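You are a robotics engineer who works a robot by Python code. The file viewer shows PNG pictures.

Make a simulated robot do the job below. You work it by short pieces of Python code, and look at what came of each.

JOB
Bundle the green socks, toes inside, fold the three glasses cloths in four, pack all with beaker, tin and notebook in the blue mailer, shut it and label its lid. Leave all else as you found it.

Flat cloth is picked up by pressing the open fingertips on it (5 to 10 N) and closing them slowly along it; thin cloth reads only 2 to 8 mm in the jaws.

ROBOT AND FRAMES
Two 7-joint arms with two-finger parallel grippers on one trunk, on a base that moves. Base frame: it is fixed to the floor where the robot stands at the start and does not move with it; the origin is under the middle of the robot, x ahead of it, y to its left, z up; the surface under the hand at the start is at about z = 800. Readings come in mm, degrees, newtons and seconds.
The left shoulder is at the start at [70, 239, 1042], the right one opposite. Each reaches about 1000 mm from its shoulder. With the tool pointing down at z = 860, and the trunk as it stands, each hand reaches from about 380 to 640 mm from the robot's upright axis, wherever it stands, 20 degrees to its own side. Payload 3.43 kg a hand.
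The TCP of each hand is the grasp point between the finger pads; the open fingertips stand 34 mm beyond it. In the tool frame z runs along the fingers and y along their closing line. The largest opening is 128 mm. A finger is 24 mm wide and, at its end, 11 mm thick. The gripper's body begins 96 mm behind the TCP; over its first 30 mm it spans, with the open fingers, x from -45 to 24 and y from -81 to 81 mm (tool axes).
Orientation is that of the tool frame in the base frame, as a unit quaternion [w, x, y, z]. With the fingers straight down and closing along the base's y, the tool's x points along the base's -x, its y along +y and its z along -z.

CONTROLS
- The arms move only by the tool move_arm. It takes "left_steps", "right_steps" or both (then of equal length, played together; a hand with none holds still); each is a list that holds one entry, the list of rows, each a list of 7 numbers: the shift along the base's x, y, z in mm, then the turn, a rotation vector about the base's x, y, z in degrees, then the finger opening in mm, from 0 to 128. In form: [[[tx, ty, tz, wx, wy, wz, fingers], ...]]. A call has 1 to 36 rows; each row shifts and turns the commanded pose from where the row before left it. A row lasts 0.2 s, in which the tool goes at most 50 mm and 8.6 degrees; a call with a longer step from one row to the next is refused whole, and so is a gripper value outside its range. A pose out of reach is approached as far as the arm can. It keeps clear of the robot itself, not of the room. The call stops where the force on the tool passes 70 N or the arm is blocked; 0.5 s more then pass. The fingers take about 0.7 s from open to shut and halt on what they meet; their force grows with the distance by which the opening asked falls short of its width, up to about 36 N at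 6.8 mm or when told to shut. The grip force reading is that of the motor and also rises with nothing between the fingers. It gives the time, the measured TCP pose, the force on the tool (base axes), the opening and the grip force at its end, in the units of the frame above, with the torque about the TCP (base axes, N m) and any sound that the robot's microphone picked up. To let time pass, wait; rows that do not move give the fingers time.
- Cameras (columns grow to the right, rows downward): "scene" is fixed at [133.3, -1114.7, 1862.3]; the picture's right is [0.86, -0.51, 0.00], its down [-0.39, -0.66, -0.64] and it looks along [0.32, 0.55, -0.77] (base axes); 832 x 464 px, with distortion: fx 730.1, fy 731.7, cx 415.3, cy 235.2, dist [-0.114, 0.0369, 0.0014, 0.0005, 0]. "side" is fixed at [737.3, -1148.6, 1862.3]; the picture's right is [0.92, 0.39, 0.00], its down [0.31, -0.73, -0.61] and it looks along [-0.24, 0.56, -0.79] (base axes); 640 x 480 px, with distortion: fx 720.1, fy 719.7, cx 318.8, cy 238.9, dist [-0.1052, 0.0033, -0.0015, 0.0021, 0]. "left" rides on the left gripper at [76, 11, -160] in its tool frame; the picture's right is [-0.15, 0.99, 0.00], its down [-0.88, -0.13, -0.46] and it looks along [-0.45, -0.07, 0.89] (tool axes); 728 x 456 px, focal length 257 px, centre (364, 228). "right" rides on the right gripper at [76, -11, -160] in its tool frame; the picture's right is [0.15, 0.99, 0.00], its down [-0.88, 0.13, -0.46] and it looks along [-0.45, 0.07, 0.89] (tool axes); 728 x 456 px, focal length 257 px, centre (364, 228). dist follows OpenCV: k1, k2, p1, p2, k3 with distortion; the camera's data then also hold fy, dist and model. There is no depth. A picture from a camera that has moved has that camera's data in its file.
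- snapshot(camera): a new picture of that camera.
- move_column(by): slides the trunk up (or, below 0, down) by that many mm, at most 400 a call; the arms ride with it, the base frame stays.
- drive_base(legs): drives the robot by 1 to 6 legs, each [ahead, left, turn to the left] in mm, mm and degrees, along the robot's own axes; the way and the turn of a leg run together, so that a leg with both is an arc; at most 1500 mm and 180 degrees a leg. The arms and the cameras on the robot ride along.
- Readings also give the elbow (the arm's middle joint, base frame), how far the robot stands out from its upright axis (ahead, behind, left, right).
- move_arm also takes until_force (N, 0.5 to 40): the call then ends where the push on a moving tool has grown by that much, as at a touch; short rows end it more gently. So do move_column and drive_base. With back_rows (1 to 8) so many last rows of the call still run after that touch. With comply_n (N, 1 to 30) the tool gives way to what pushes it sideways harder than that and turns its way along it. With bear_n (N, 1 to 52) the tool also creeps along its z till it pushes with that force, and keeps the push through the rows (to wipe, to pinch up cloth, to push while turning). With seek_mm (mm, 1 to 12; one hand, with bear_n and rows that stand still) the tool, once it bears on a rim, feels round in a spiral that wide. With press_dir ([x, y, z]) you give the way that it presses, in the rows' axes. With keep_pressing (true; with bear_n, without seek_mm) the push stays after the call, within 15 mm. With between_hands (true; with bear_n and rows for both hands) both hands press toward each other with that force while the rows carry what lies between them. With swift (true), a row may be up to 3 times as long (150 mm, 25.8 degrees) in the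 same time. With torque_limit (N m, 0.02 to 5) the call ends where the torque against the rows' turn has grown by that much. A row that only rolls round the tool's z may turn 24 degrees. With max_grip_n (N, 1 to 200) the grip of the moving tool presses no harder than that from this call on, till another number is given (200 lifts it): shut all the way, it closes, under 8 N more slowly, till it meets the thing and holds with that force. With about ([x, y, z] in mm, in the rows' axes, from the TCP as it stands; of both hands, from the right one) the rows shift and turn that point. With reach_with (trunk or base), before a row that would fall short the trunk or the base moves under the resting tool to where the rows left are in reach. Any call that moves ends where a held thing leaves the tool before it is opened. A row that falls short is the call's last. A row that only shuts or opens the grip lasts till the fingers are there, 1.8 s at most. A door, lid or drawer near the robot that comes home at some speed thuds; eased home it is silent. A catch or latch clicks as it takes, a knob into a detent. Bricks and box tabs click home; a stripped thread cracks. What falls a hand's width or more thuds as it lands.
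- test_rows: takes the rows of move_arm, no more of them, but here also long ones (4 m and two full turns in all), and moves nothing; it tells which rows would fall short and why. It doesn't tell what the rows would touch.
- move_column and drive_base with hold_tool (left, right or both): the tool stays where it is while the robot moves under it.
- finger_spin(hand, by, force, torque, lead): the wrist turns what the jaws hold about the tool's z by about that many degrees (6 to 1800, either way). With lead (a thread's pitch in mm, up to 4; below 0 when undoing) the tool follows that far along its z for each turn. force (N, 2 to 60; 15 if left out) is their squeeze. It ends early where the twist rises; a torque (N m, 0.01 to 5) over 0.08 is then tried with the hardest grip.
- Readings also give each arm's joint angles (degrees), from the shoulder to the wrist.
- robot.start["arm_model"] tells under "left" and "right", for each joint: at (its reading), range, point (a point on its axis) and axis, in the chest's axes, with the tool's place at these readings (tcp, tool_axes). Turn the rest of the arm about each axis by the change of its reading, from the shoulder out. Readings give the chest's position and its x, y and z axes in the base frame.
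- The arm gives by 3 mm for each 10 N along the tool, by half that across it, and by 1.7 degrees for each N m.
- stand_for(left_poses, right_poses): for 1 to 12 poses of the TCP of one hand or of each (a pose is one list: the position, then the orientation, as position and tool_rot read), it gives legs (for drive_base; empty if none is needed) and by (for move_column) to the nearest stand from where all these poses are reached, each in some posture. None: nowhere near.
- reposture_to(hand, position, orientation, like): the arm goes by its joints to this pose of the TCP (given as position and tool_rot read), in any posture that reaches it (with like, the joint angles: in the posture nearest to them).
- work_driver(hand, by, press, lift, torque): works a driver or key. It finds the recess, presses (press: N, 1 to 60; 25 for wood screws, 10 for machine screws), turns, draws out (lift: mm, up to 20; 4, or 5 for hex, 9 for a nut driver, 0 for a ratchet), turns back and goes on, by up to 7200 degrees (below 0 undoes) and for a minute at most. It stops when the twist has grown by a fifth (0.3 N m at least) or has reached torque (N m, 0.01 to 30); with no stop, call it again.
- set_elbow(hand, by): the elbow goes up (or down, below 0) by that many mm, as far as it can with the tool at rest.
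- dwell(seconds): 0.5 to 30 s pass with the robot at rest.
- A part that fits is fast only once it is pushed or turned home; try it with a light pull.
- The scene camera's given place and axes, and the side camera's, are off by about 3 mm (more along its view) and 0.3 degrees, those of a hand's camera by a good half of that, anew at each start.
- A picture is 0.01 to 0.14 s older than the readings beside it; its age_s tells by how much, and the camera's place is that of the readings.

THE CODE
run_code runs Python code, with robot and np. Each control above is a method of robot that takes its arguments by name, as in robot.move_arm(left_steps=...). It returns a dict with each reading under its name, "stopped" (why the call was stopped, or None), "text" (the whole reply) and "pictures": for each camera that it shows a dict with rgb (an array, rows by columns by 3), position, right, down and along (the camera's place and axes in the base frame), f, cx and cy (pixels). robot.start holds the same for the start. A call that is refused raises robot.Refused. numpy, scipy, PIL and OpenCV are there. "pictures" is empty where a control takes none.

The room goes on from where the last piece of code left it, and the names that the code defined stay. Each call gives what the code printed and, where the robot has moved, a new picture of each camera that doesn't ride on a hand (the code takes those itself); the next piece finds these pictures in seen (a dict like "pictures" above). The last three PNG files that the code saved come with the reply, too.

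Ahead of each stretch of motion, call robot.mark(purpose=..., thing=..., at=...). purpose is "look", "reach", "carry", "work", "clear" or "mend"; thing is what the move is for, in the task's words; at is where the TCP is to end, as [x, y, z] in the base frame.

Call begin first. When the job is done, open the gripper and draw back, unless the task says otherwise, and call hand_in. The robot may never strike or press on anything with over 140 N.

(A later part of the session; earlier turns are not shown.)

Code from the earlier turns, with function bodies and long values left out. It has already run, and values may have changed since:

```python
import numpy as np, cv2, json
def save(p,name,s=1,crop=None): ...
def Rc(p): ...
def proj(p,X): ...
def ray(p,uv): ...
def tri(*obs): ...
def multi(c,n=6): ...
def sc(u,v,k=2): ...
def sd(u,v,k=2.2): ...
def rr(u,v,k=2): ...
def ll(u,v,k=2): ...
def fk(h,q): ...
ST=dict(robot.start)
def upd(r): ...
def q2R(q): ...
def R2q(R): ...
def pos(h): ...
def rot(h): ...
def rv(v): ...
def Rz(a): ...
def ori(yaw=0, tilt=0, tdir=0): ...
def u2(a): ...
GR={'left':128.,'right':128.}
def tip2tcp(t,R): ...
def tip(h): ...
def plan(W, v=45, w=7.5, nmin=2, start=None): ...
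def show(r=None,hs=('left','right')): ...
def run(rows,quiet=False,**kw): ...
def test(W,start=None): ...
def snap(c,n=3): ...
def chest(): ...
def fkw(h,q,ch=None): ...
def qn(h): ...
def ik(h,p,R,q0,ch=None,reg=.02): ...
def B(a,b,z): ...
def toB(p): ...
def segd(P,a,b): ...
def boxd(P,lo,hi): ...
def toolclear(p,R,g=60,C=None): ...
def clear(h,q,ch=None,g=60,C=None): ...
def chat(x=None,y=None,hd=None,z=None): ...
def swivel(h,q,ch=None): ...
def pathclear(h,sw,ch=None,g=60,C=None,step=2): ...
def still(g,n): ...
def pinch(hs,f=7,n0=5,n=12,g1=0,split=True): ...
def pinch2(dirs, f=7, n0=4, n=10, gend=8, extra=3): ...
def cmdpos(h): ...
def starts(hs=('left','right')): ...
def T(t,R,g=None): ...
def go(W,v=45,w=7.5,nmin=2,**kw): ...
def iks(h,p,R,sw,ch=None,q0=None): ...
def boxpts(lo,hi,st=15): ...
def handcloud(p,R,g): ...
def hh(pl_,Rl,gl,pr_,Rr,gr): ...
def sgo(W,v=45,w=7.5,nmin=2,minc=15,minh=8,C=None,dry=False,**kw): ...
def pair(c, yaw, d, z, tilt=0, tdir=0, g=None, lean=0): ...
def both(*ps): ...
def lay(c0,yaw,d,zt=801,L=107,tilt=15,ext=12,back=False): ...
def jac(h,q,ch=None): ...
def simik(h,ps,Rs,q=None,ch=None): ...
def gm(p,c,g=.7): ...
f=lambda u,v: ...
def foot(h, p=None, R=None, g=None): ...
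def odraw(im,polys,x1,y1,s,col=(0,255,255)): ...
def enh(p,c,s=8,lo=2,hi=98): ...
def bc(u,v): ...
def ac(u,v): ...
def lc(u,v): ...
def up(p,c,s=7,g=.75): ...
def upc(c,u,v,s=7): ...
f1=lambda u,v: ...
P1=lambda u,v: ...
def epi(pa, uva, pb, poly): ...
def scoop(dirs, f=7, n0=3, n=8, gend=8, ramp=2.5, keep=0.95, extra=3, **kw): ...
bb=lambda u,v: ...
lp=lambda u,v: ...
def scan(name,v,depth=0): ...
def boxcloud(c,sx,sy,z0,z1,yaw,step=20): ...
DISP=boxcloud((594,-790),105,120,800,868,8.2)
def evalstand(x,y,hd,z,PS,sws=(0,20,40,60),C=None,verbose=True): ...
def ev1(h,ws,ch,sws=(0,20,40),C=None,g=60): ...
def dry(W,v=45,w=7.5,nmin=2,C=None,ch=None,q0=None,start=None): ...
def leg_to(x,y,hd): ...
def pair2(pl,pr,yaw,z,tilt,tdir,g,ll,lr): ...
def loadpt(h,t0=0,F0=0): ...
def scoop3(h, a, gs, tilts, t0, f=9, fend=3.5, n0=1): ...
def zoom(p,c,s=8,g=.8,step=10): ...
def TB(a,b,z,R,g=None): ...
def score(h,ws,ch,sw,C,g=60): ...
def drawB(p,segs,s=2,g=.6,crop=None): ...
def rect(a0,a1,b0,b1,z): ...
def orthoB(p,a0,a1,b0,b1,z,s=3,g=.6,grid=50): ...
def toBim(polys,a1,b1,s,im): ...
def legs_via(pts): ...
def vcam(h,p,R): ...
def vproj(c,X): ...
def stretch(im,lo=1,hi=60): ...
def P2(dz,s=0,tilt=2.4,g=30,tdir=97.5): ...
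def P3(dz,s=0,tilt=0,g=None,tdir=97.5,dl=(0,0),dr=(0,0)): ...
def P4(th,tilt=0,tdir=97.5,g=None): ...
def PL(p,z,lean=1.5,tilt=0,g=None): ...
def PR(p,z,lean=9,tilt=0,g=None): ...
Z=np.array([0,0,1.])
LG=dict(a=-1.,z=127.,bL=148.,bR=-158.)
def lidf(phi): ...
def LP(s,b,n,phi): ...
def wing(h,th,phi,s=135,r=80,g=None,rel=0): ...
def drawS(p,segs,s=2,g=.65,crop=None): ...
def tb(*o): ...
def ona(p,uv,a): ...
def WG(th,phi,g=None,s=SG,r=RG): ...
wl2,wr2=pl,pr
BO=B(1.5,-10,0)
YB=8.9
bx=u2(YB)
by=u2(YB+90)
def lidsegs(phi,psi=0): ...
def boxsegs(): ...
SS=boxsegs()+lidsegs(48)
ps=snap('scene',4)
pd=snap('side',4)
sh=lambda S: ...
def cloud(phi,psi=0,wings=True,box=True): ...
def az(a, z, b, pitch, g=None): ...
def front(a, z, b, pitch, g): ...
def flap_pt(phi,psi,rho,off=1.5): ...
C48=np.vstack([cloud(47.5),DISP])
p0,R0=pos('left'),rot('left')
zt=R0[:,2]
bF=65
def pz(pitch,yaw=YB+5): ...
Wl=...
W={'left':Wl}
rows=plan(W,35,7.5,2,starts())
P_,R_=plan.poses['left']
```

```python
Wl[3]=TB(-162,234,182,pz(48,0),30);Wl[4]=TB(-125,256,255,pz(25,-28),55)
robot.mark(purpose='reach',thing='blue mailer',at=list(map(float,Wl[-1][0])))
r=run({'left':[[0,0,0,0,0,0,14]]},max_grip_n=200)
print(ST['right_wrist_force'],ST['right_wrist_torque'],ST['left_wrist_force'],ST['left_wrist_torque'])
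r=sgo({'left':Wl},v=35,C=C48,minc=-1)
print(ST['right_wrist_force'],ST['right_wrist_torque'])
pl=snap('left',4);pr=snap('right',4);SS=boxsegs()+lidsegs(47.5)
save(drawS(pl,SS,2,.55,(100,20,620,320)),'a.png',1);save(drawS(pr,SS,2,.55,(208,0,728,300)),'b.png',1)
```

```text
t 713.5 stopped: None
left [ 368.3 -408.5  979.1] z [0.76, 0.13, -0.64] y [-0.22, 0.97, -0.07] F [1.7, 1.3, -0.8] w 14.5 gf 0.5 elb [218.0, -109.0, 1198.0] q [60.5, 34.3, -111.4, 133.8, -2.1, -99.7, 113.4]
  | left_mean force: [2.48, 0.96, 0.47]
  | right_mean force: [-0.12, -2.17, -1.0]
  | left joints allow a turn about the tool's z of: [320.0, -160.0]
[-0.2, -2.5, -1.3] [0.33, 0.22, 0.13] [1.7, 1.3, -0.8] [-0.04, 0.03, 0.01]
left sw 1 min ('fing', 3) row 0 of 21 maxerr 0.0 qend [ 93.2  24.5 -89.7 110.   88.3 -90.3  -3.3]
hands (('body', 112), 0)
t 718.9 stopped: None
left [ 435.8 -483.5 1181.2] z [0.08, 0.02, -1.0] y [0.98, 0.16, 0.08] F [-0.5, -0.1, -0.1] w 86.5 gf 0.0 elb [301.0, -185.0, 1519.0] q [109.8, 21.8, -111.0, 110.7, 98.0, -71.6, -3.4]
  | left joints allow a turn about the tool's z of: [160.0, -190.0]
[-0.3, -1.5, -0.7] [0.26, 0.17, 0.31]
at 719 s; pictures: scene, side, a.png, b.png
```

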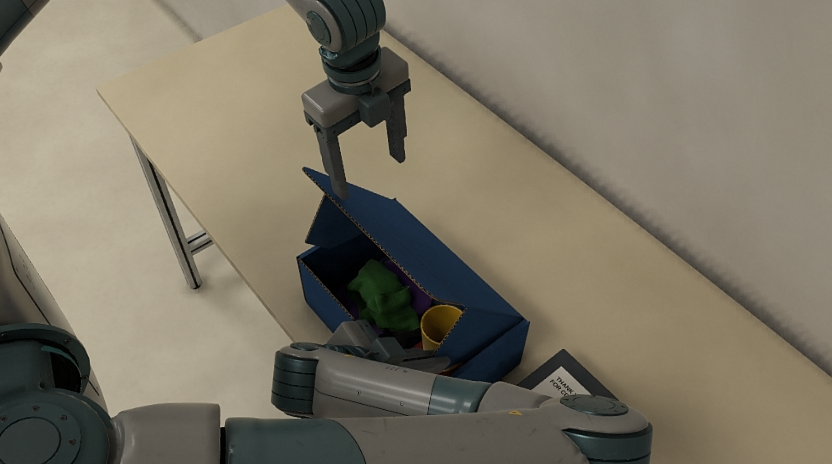

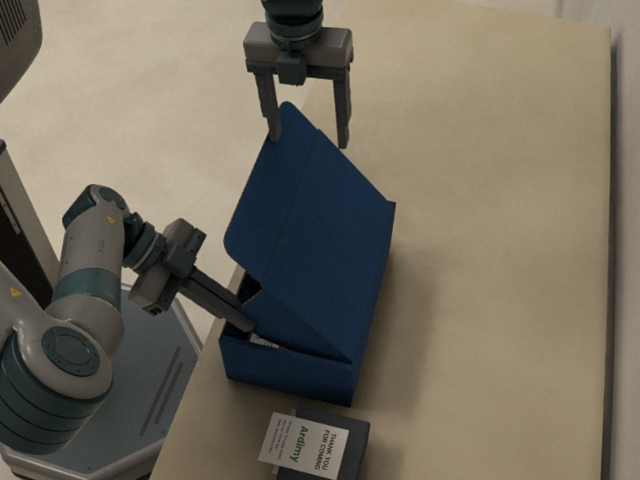

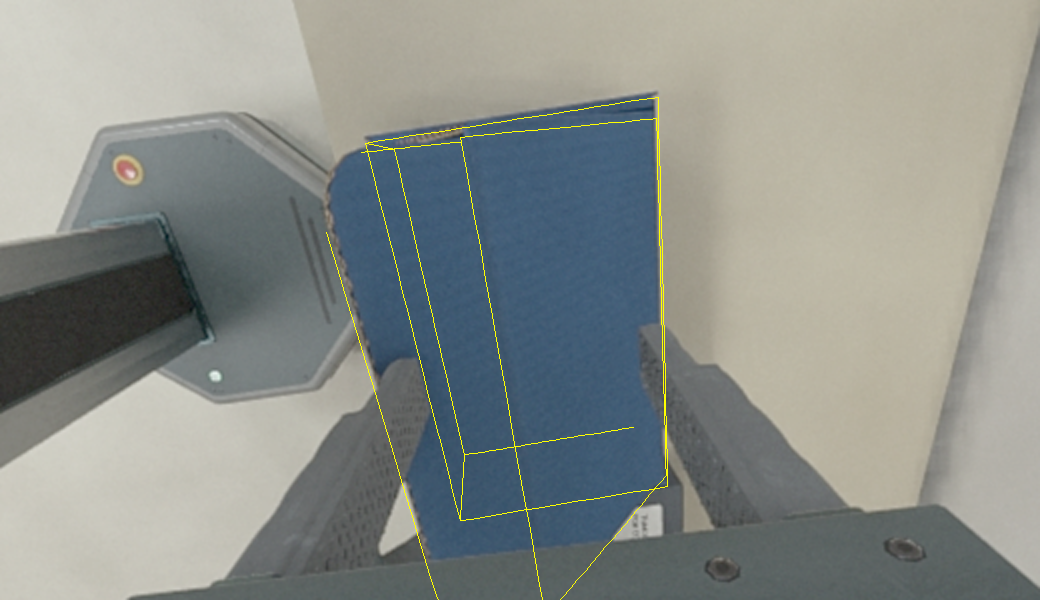

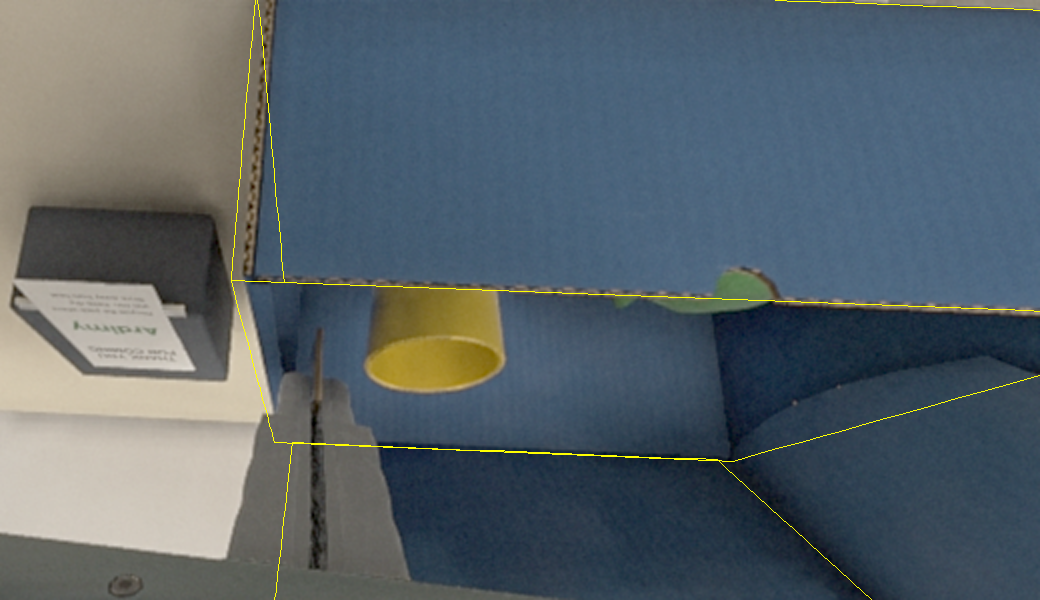

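```python
BO=B(0,3,0)
pts=[flap_pt(48.5,p,51) for p in(20,48,72,90,106)];print(np.round(pts))
W={'left':[front(-172,318,bF,5,88)]+[front(*p,bF,5,g) for p,g in zip(pts,(88,88,86,80,72))]}
robot.mark(purpose='work',thing='blue mailer',at=list(map(float,W['left'][-1][0])))
f0=np.array(ST['left_wrist_force'])
W1={'left':W['left'][:3]}
r=sgo(W1,v=14,C=DISP);print(ST['right_wrist_force'],ST['right_wrist_torque'],ST['left_wrist_torque'])
pl=snap('left',3)
save(drawS(pl,boxsegs()+lidsegs(48.5,48),2,.55,(100,20,620,320)),'a.png',1)
```

```text
[[-177.  304.]
 [-184.  281.]
 [-180.  260.]
 [-172.  246.]
 [-161.  237.]]
left sw 22 min ('fing', 341) row 6 of 6 maxerr 0.0 qend [ 104.2   21.6 -114.   113.5   89.8  -67.9    1.3]
hands (('body', 116), 6)
t 720.4 stopped: None
left [ 418.7 -483.2 1121.7] z [0.07, 0.01, -1.0] y [0.99, 0.15, 0.08] F [-1.4, -1.5, 6.4] w 86.5 gf 0.4 elb [310.0, -183.0, 1485.0] q [105.0, 21.7, -114.5, 113.7, 91.0, -67.3, 0.9]
  | left joints allow a turn about the tool's z of: [170.0, -170.0]
[-0.3, 0.1, -1.3] [0.21, -0.25, 0.28] [-0.12, 0.16, 0.04]
at 720 s; pictures: scene, side, a.png
```

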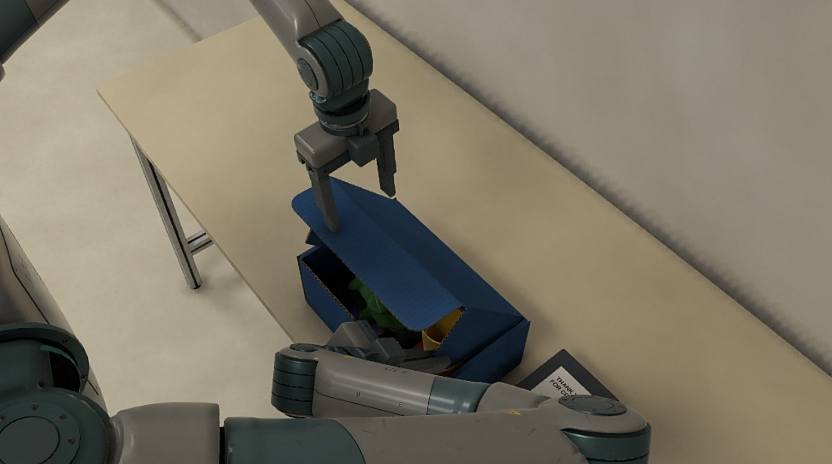

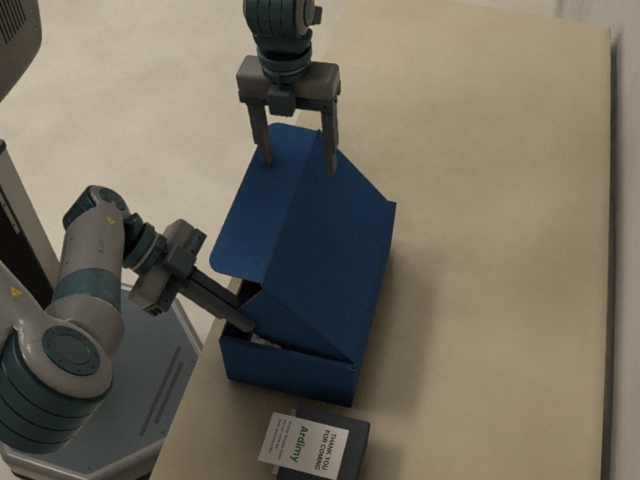

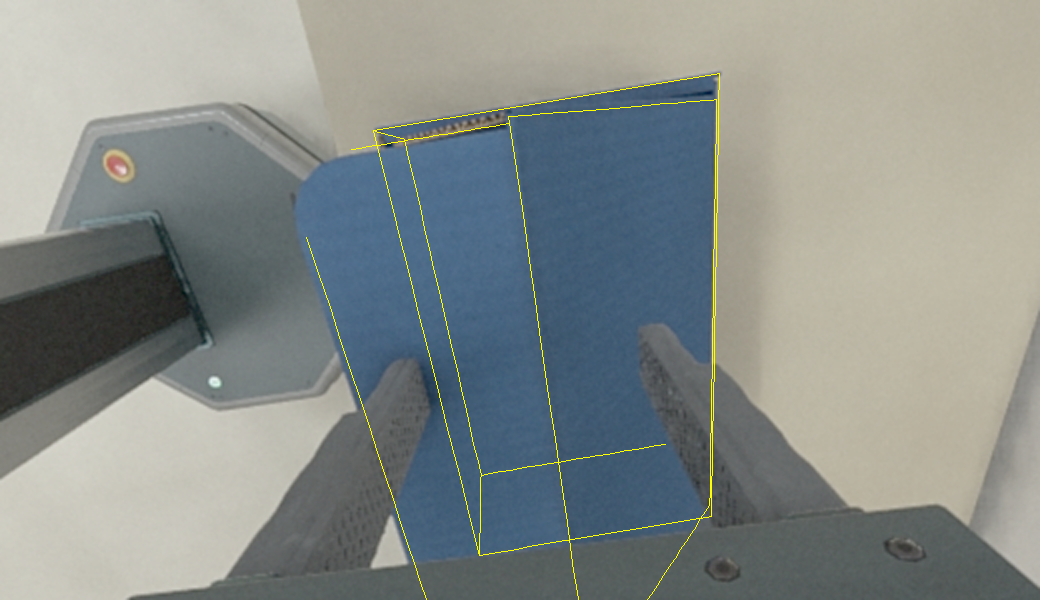

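```python
pts=[flap_pt(48.5,p,52) for p in(72,90,110)]
W={'left':[front(*p,bF,5,g) for p,g in zip(pts,(86,80,72))]}
r=sgo(W,v=14,C=DISP);print(ST['right_wrist_force'],ST['right_wrist_torque'],ST['left_wrist_torque'])
pl=snap('left',3);pr=snap('right',3);pd=snap('side',4)
save(drawS(pl,boxsegs()+lidsegs(48.5,110),2,.55,(100,20,620,320)),'a.png',1);save(drawS(pr,boxsegs()+lidsegs(48.5,110),2,.55,(208,0,728,300)),'b.png',1)
save(drawS(pd,[],4,.5,(180,180,400,420)),'c.png',1)
```

```text
left sw 23 min ('fing', 311) row 5 of 5 maxerr 0.0 qend [  99.7   20.4 -116.7  109.2   85.8  -65.1   -0.1]
hands (('body', 99), 4)
t 722.0 stopped: None
left [ 433.3 -480.2 1071.9] z [0.09, 0.02, -1.0] y [0.98, 0.15, 0.09] F [-2.5, 0.3, 4.9] w 72.2 gf 1.1 elb [320.0, -190.0, 1450.0] q [100.2, 20.6, -116.7, 110.2, 85.6, -65.3, 0.7]
  | left joints allow a turn about the tool's z of: [170.0, -170.0]
[1.2, -0.4, -1.4] [0.0, -0.12, 0.02] [-0.16, 0.28, -0.05]
at 722 s; pictures: scene, side, a.png, b.png, c.png
```

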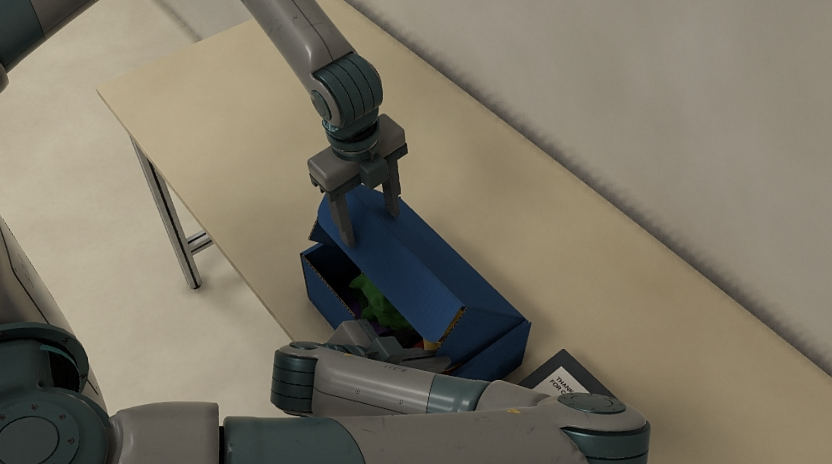

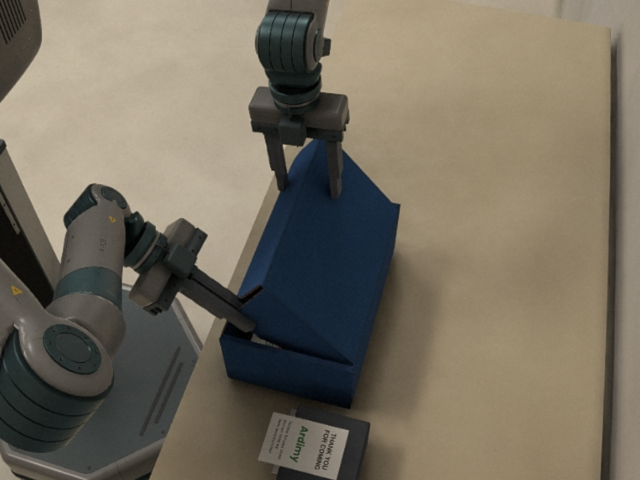

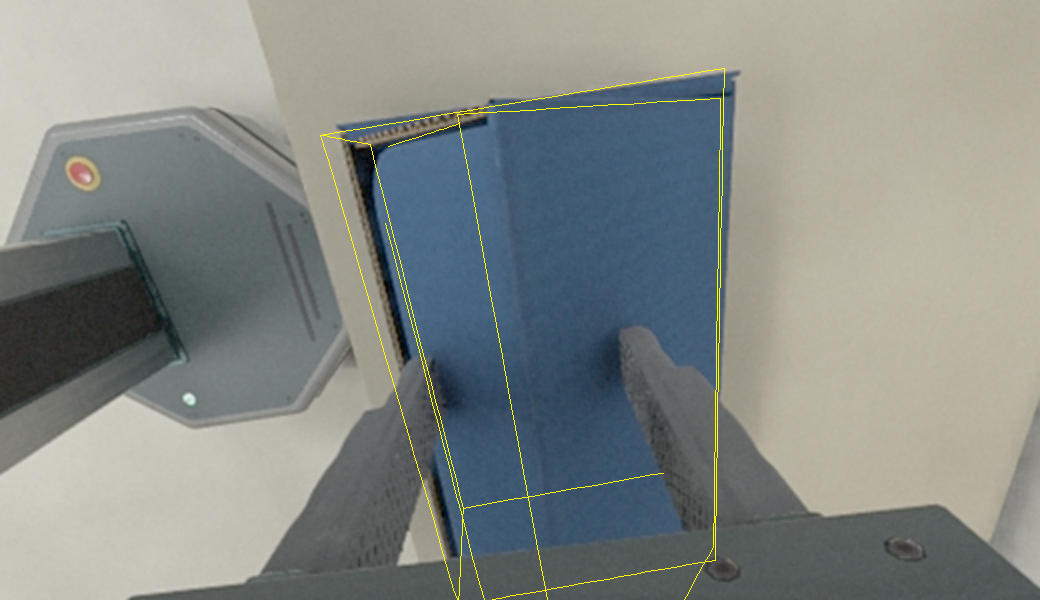

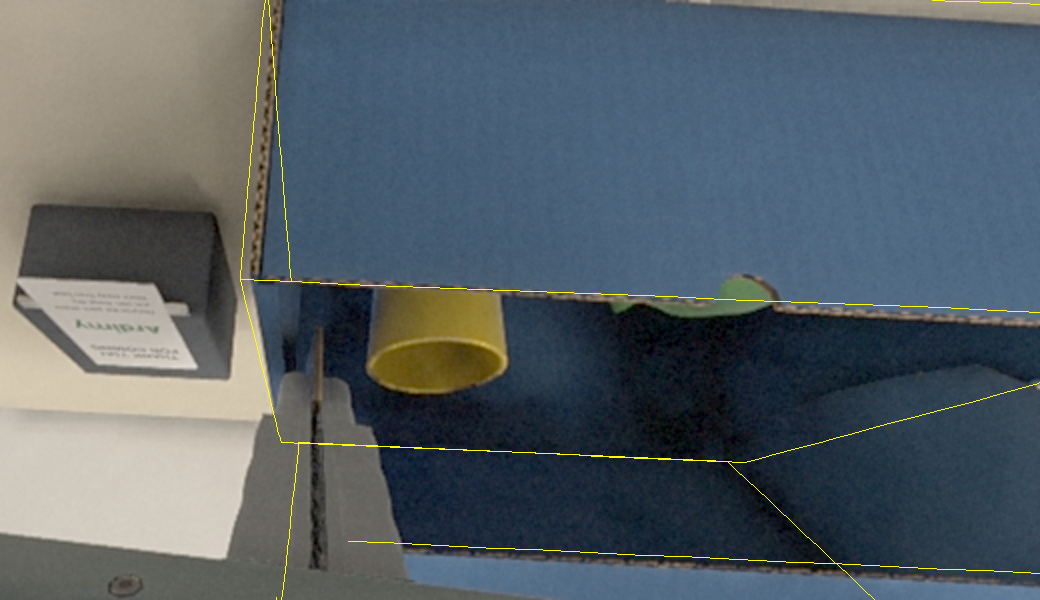

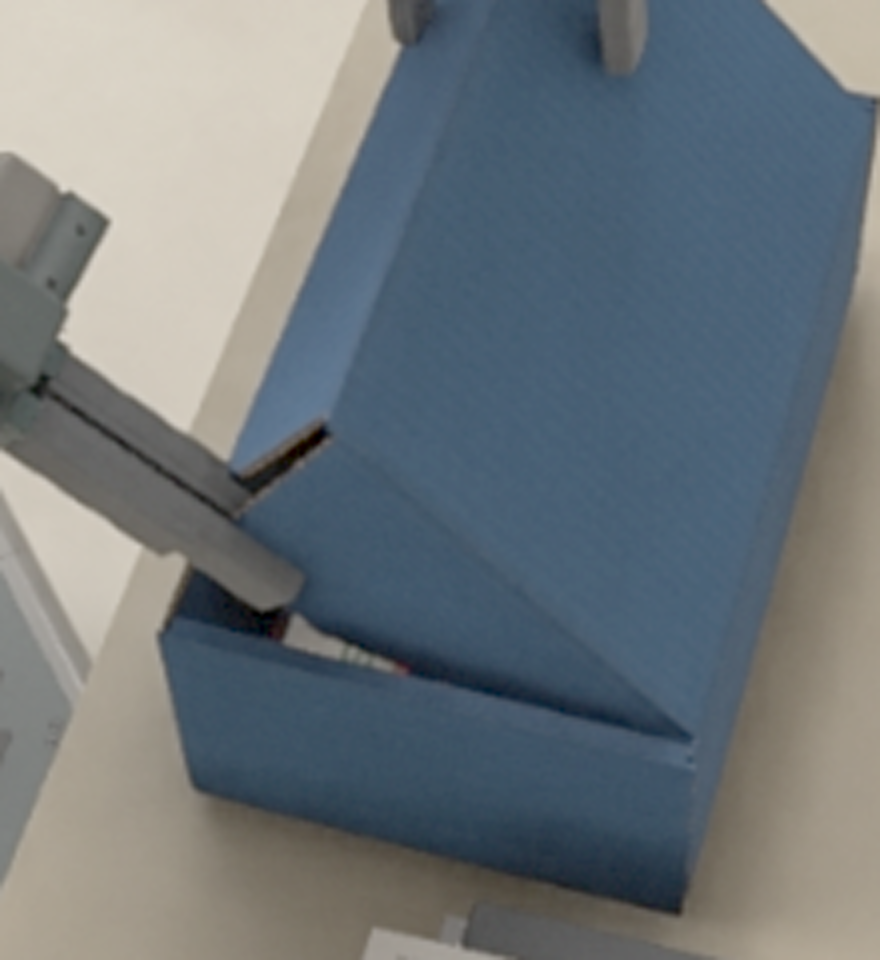

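```python
from scipy.optimize import least_squares
BG=dict(H=129.,F=-205.5,Wd=165.,L=200.,T=79.)
def model(v):
    o=np.array([v[0],v[1],800.]);ax,ay=u2(v[2]),u2(v[2]+90);phi,psi=np.radians(v[3:5])
    P=lambda a,b,z:o+a*ax+b*ay+z*Z
    es=-np.cos(phi)*ax+np.sin(phi)*Z;nn=-np.sin(phi)*ax-np.cos(phi)*Z;d=np.cos(psi)*es+np.sin(psi)*nn
    H,F,Wd,L_,T_=[BG[k] for k in('H','F','Wd','L','T')];m={}
    for s,k in((1,'L'),(-1,'R')):
        m['ft'+k]=P(F,s*Wd,H);m['fb'+k]=P(F,s*Wd,0);m['bt'+k]=P(1.5,s*Wd,H);m['cr'+k]=P(0,s*153,H)+L_*es;m['fe'+k]=P(0,s*150,H)+L_*es+T_*d;m['h'+k]=P(0,s*153,H);m['fm'+k]=P(F+1.5,s*Wd,H)
    return m
def fitbox(obs,v0,prior=(.02,.02,.05,.02,.02)):
    def res(v):
        m=model(v);r=[]
        for p,uv,k in obs:
            if isinstance(k,str): r+=list(proj(p,m[k])[0]-uv)
            else:
                n=np.cross(m[k[0]]-p['position'],m[k[1]]-p['position']);r.append(257*(n/np.linalg.norm(n))@ray(p,uv)/np.linalg.norm(ray(p,uv)))
        return np.r_[r,(v-np.array(v0))*prior]
    s=least_squares(res,np.array(v0,float));print(s.x.round(1),s.fun[:-5].round(1));return s.x
def setbox(v):
    global BO,bx,by,YB
    BO=np.array([v[0],v[1],800.]);YB=float(v[2]);bx=u2(YB);by=u2(YB+90)
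obs=[(pl,(269,83.5),'ftL'),(pl,(470,56.5),'btL'),(pl,(345,70.5),'crL'),(pl,(373.5,294),('crL','crR')),(pl,(326,295),('fmL','fmR')),(pl,(295,165),('feL','feR')),
     (pr,(334.5,139.5),'ftR'),(pr,(723,160.5),('fmL','fmR')),(pr,(418,276),('feL','feR')),(pr,(723,290),('feL','feR'))]
v=fitbox(obs,[*BO[:2],YB,48.5,105]);setbox(v)
SS=boxsegs()+lidsegs(v[3],v[4])
save(drawS(pl,SS,2,.55,(100,20,620,320)),'a.png',1);save(drawS(pr,SS,2,.55,(208,0,728,300)),'b.png',1)
es,nn=lidf(v[3])
for P in foot('left',g=72.2): print([[round((q-LP(0,0,0,v[3]))@e,1) for e in(es,nn)] for q in P])
```

```text
[ 575.7 -527.1    7.2   47.7  100.9] [ 0.5 -1.6  1.5 -1.  -1.4 -0.1 -0.3 -2.4  1.2 -2.4  0.6  1.6  0.9  1. ]
[[np.float64(147.7), np.float64(-4.4)], [np.float64(148.2), np.float64(-3.9)], [np.float64(141.5), np.float64(-12.7)], [np.float64(141.0), np.float64(-13.1)]]
[[np.float64(191.4), np.float64(53.0)], [np.float64(191.9), np.float64(53.4)], [np.float64(198.6), np.float64(62.2)], [np.float64(198.1), np.float64(61.7)]]
at 722 s; pictures: a.png, b.png
```

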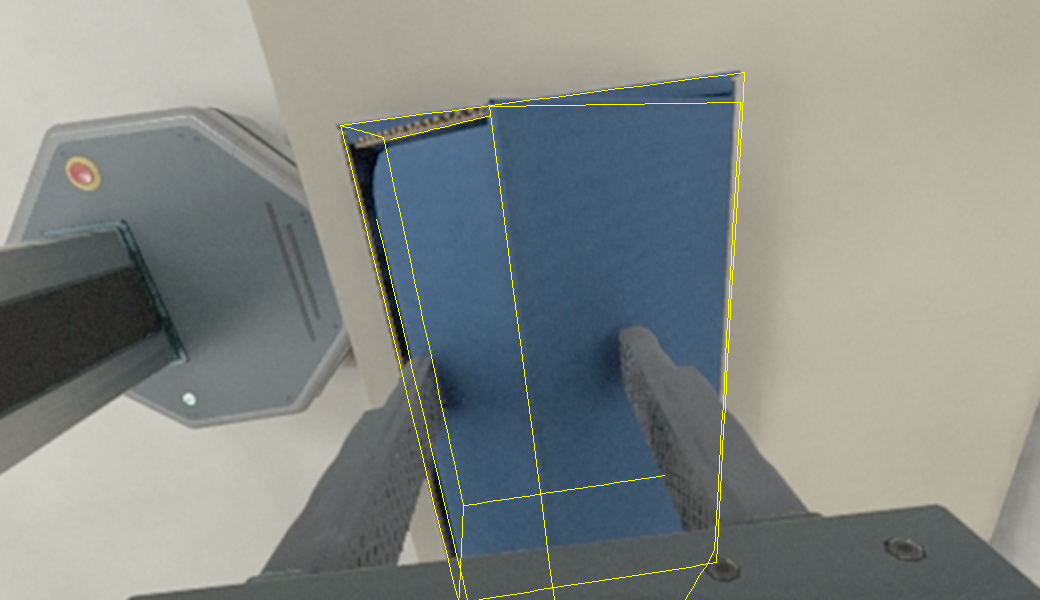

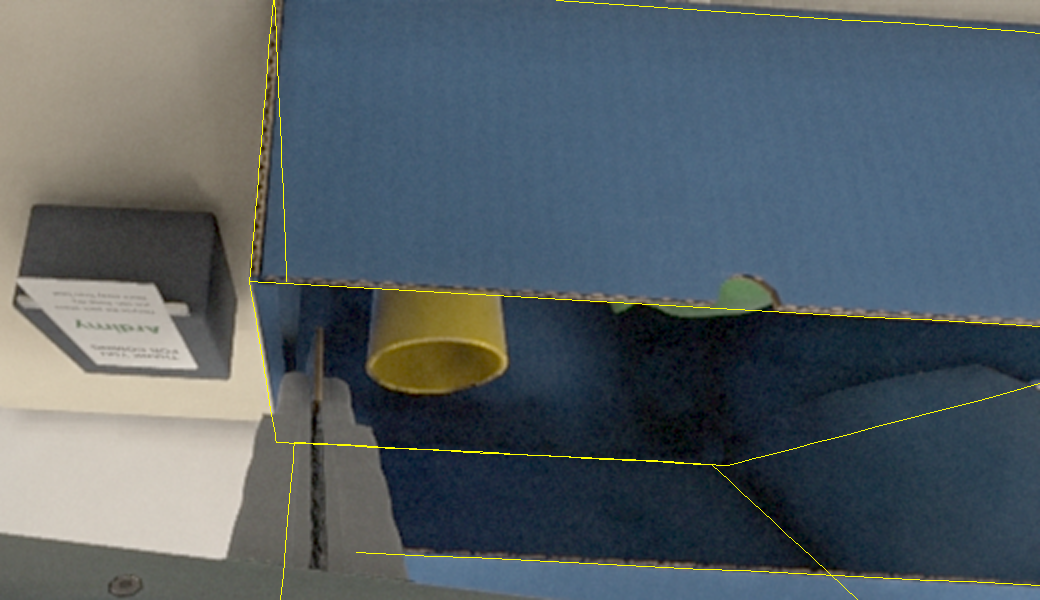

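```python
bF=float(toB(tip('left'))[1]);print(bF)
def CG(phi,rear=(148,-1.5),fr=(186,48),b=None):
    es,nn=lidf(phi);b=bF if b is None else b
    A_=LP(rear[0],b,rear[1],phi);F_=LP(fr[0],b,fr[1],phi);y=A_-F_;g=np.linalg.norm(y);y/=g
    x=by;z=np.cross(x,y);R=np.stack([x,y,z],1)
    return T((A_+F_)/2,R,g)
w=CG(47.7,(148,-1.2),(185,47.5));print(w[0].round(1),pos('left'),w[1][:,2].round(2),rot('left')[:,2].round(2),w[2])
r=run(plan({'left':[w]},v=4,w=2,nmin=3,start=starts()))
print(ST['right_wrist_force'],ST['left_wrist_torque'])
print(toB(tip('right')))
def pzr(pitch,yaw=None): return ori(YB-5 if yaw is None else yaw,pitch,YB)
Wr=[TB(-186,-143,159,pzr(54),16),TB(-214,-150,162,pzr(58),16),TB(-210,-188,166,pzr(58),18),TB(-170,-235,182,pzr(48,YB),20)]
Cc=np.vstack([cloud(47.7,108),DISP])
dry({'right':Wr},C=Cc,v=30);sgo({'right':Wr},v=30,C=Cc,dry=True)
rows=plan({'right':Wr},30,7.5,2,starts());P_,R_=plan.poses['right']
print([int(min(toolclear(P_[k],R_[k],rows['right'][max(k-1,0)][6],Cc).values())) for k in range(len(P_))])
pl=snap('left',3);pr=snap('right',3)
SS=boxsegs()+lidsegs(47.7,109)
save(drawS(pl,SS,2,.55,(100,20,620,320)),'a.png',1);save(drawS(pr,SS,2,.55,(208,0,728,300)),'b.png',1)
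```

```text
64.44747445338166
[ 436.5 -479.6 1070.4] [ 433.3 -480.2 1071.9] [ 0.1  0.  -1. ] [ 0.1  0.  -1. ] 61.16118049874442
t 723.5 stopped: stopped in row 3 (left hand): the held thing left the tool; the commanded pose is now the measured one
left [ 436.4 -479.4 1071.9] z [0.1, 0.01, -1.0] y [0.99, 0.13, 0.1] F [-2.1, 0.2, 1.7] w 60.7 gf 3.8 elb [319.0, -188.0, 1450.0] q [100.1, 20.9, -116.7, 110.3, 84.8, -64.9, -0.5]
  | left joints allow a turn about the tool's z of: [170.0, -170.0]
  | stopped in row 3 (left hand): the held thing left the tool; the commanded pose is now the measured one
[-0.7, -1.2, -1.0] [-0.14, -0.11, -0.04]
[-160.  -140.7  156.2]
right N 7 min (('fing', 0), 0) sw 17->34 qend [  85.   42. -140.  141.   -1.  -87.  125.] margin [ 85.  50.   7.   2. 149.   3.  41.]
right sw 17 min ('fing', 0) row 0 of 7 maxerr 0.0 qend [  69.5   51.3 -118.6  140.2   -1.4  -86.1  107.9]
hands (('body', 99), 0)
[0, 0, 11, 24, 25, 35, 49, 56]
at 724 s; pictures: scene, side, a.png, b.png
```

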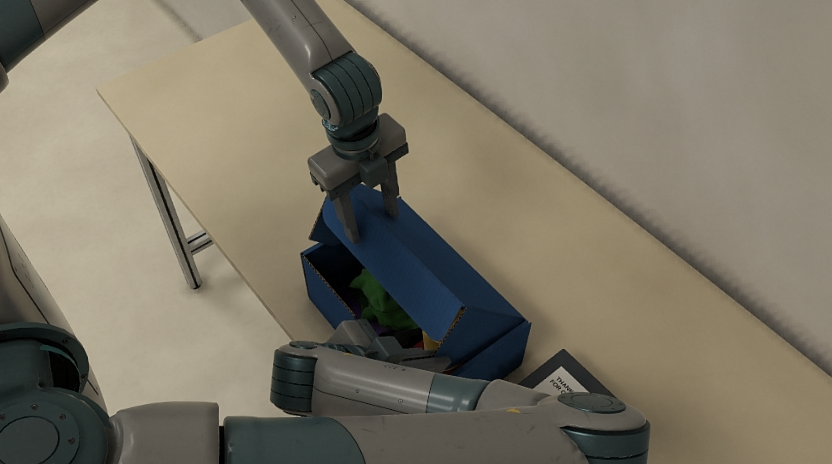

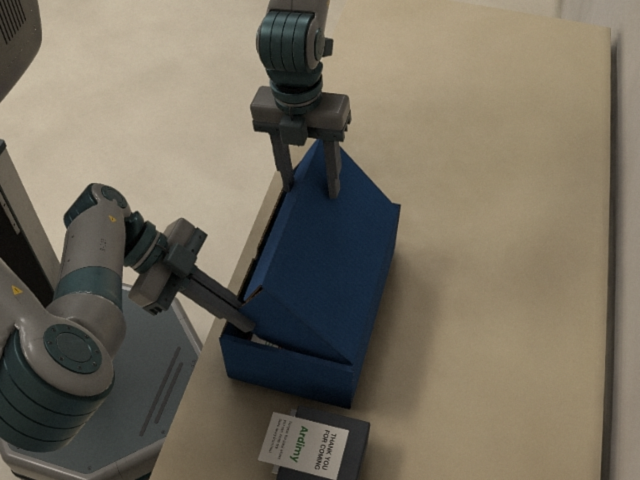

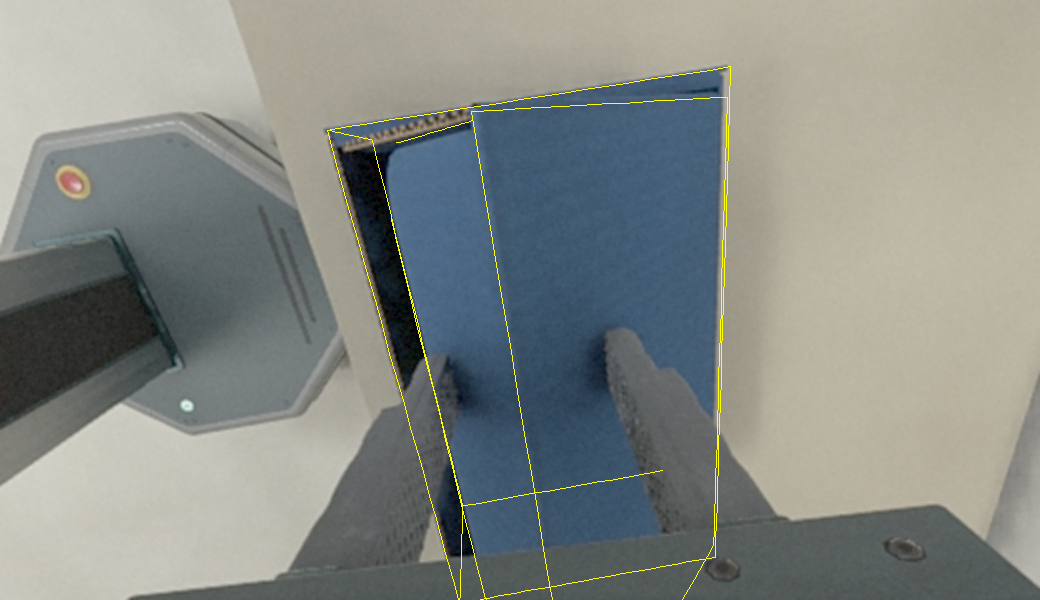

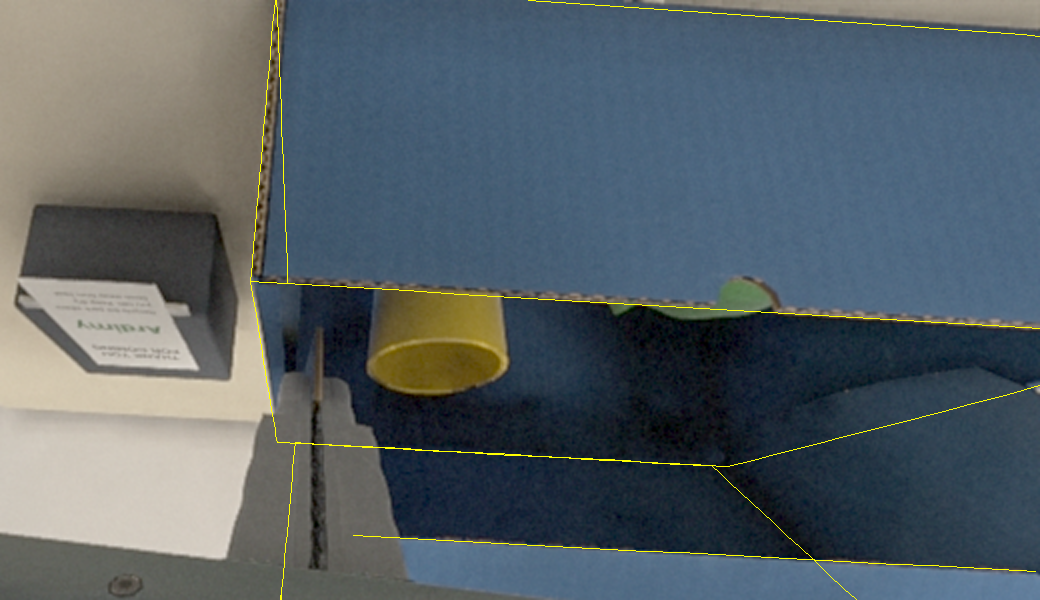

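```python
import inspect
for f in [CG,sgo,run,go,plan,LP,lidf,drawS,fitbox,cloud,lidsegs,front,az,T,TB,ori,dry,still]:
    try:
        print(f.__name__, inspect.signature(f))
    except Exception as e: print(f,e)
print(Wr)
show() if False else None
print({h:(pos(h),GR[h] if h in GR else None) for h in ['left','right']})
pS=snap('scene',1); pD=snap('side',1); pL=snap('left',1); pR=snap('right',1)
print(type(pS), pS.keys())
```

```text
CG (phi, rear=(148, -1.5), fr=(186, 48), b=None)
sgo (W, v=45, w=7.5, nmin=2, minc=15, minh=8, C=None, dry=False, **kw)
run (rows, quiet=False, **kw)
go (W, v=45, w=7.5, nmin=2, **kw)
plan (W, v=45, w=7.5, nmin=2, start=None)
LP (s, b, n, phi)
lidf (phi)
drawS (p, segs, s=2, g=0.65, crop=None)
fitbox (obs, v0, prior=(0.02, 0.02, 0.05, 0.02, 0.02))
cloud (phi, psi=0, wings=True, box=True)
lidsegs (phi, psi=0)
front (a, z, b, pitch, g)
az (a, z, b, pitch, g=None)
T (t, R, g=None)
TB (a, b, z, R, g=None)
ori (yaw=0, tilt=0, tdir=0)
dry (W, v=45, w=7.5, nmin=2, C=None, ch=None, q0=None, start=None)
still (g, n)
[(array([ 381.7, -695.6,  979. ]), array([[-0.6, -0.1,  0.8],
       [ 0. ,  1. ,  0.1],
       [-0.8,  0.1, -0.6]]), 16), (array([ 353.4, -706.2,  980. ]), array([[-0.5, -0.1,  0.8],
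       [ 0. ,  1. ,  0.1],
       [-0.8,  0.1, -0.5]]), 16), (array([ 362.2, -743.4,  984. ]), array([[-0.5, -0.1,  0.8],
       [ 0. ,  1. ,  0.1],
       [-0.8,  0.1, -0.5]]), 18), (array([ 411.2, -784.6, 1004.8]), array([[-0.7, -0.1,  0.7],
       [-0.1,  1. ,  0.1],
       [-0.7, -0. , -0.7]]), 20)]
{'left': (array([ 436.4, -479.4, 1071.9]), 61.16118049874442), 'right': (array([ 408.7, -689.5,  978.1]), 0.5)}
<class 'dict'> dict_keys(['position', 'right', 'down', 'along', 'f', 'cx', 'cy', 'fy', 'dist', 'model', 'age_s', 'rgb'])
at 724 s; pictures: none, as the robot has not moved
```

```python
S=boxsegs()+lidsegs(47.7,109)
for nm,p in [('a',pD),('b',pL),('c',pR)]:
    im=drawS(p,S,s=2,g=0.7)
    try:
        save(im,nm+'.png',1)
    except Exception as e:
        print(e, type(im))
print(toB(pos('left')), toB(tip('left')), toB(pos('right')), toB(tip('right')))
```

```text
[-132.2   64.7  271.9] [-128.9   64.6  238.1] [-185.9 -140.3  178.1] [-160.  -140.7  156.2]
at 724 s; pictures: a.png, b.png, c.png
```

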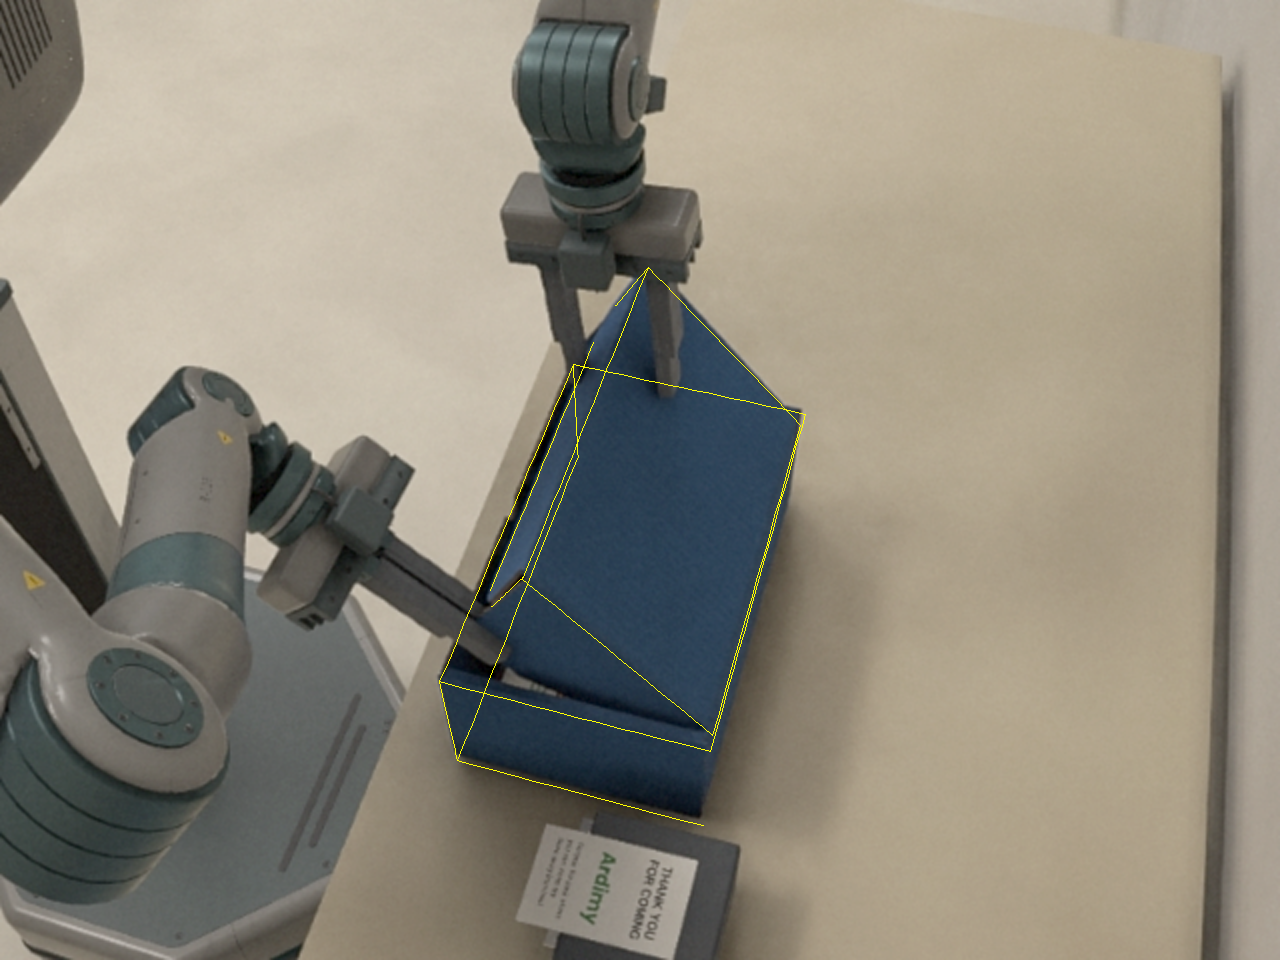

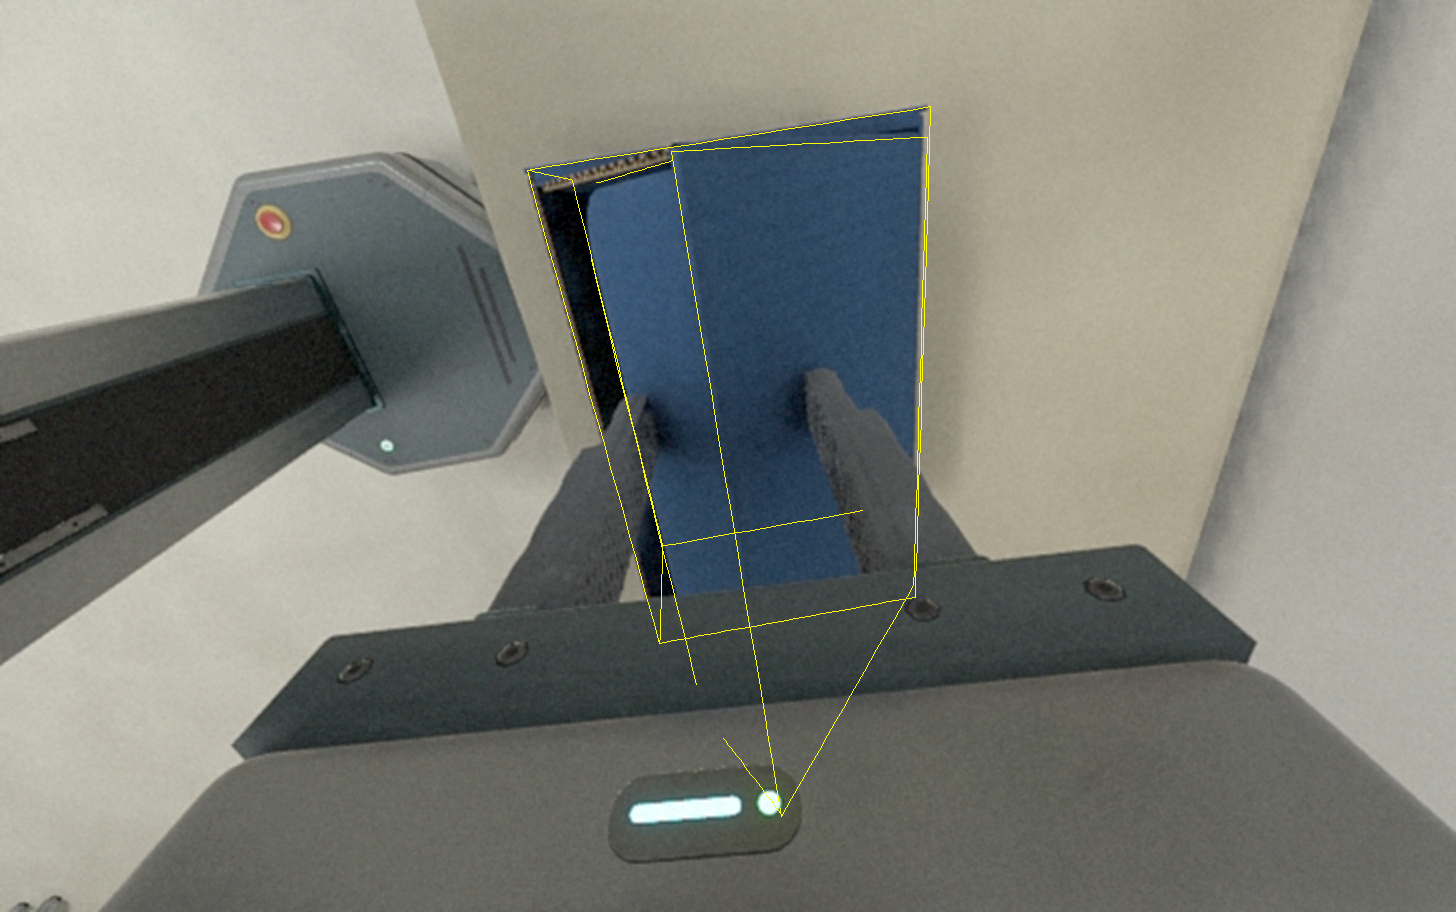

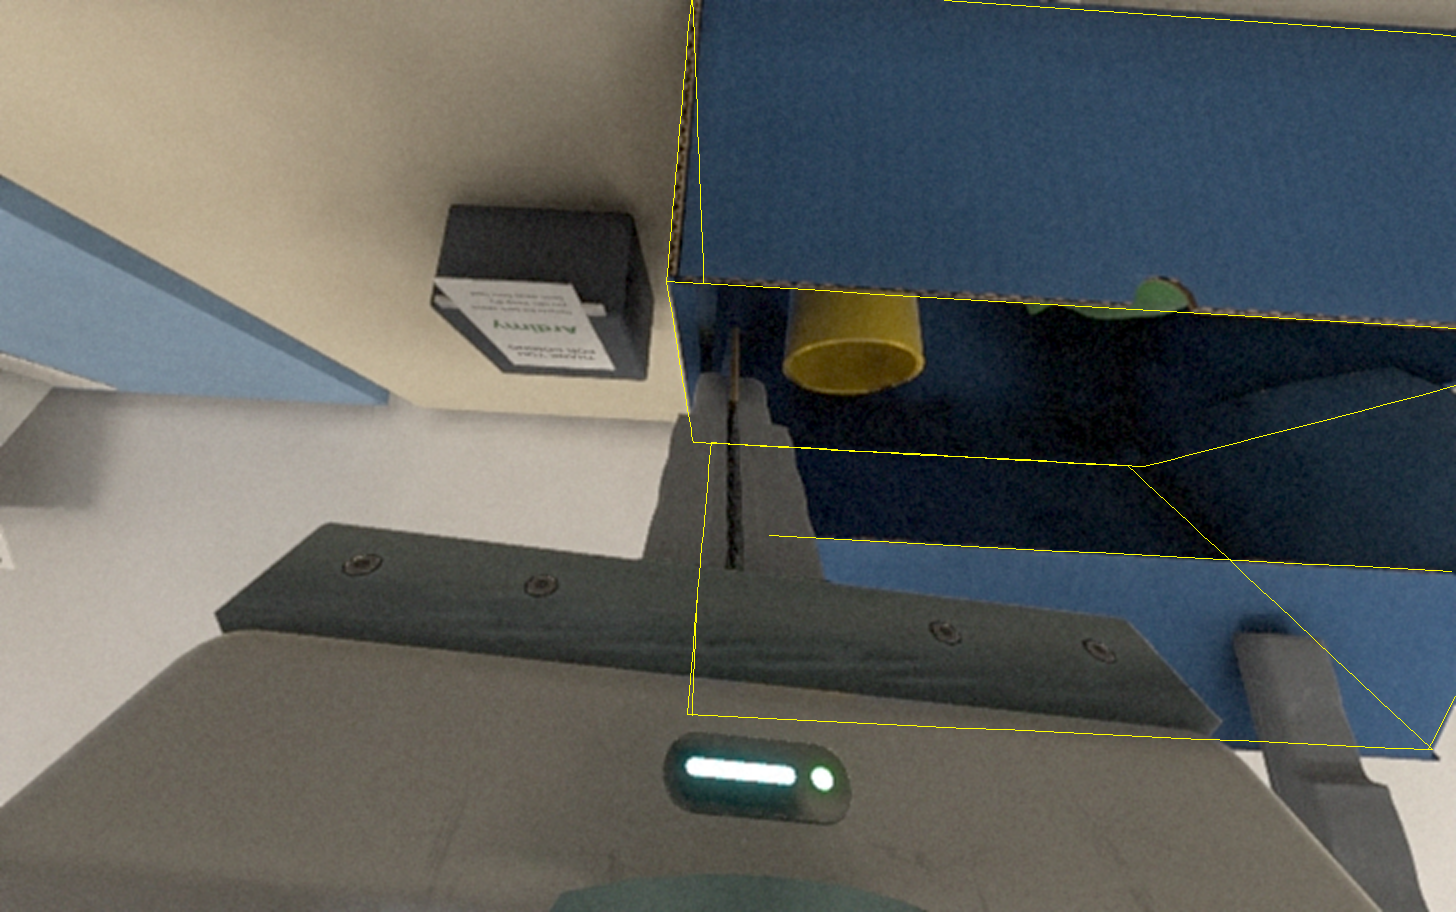

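```python
robot.mark(purpose='clear',thing='blue mailer lid wing',at=[float(x) for x in Wr[-1][0]])
r=run({'right':[[0,0,0,0,0,0,14]]},max_grip_n=200)
print(r['stopped'])
r=sgo({'right':Wr},v=30,C=Cc,minc=-1)
print(r['stopped'] if r else None)
pD=snap('side',1); pR=snap('right',1)
S=boxsegs()+lidsegs(47.7,109)
save(drawS(pD,S,s=2,g=0.7),'a.png',1); save(drawS(pR,S,s=2,g=0.6),'b.png',1)
```

```text
t 724.8 stopped: None
right [ 409.  -689.5  976.7] z [0.76, 0.08, -0.65] y [-0.06, 1.0, 0.06] F [0.0, -1.1, -0.6] w 14.3 gf 0.9 elb [384.0, -977.0, 1264.0] q [73.5, 29.3, -127.2, 133.5, 3.4, -97.6, 127.9]
  | left_mean force: [-2.07, 0.11, 2.12]
  | right_mean force: [-0.34, -1.23, -0.85]
  | right joints allow a turn about the tool's z of: [160.0, -320.0]
None
right sw 17 min ('fing', 0) row 0 of 7 maxerr 0.0 qend [  69.4   51.3 -118.5  140.2   -1.4  -86.1  107.9]
hands (('body', 99), 0)
t 726.9 stopped: None
right [ 411.8 -784.6 1004.7] z [0.74, 0.1, -0.67] y [-0.13, 0.99, 0.0] F [-1.0, -0.8, -1.4] w 20.4 gf 0.1 elb [301.0, -1120.0, 1273.0] q [68.6, 51.5, -117.5, 140.7, -1.7, -86.5, 107.2]
  | right joints allow a turn about the tool's z of: [180.0, -300.0]
None
at 727 s; pictures: scene, side, a.png, b.png
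```

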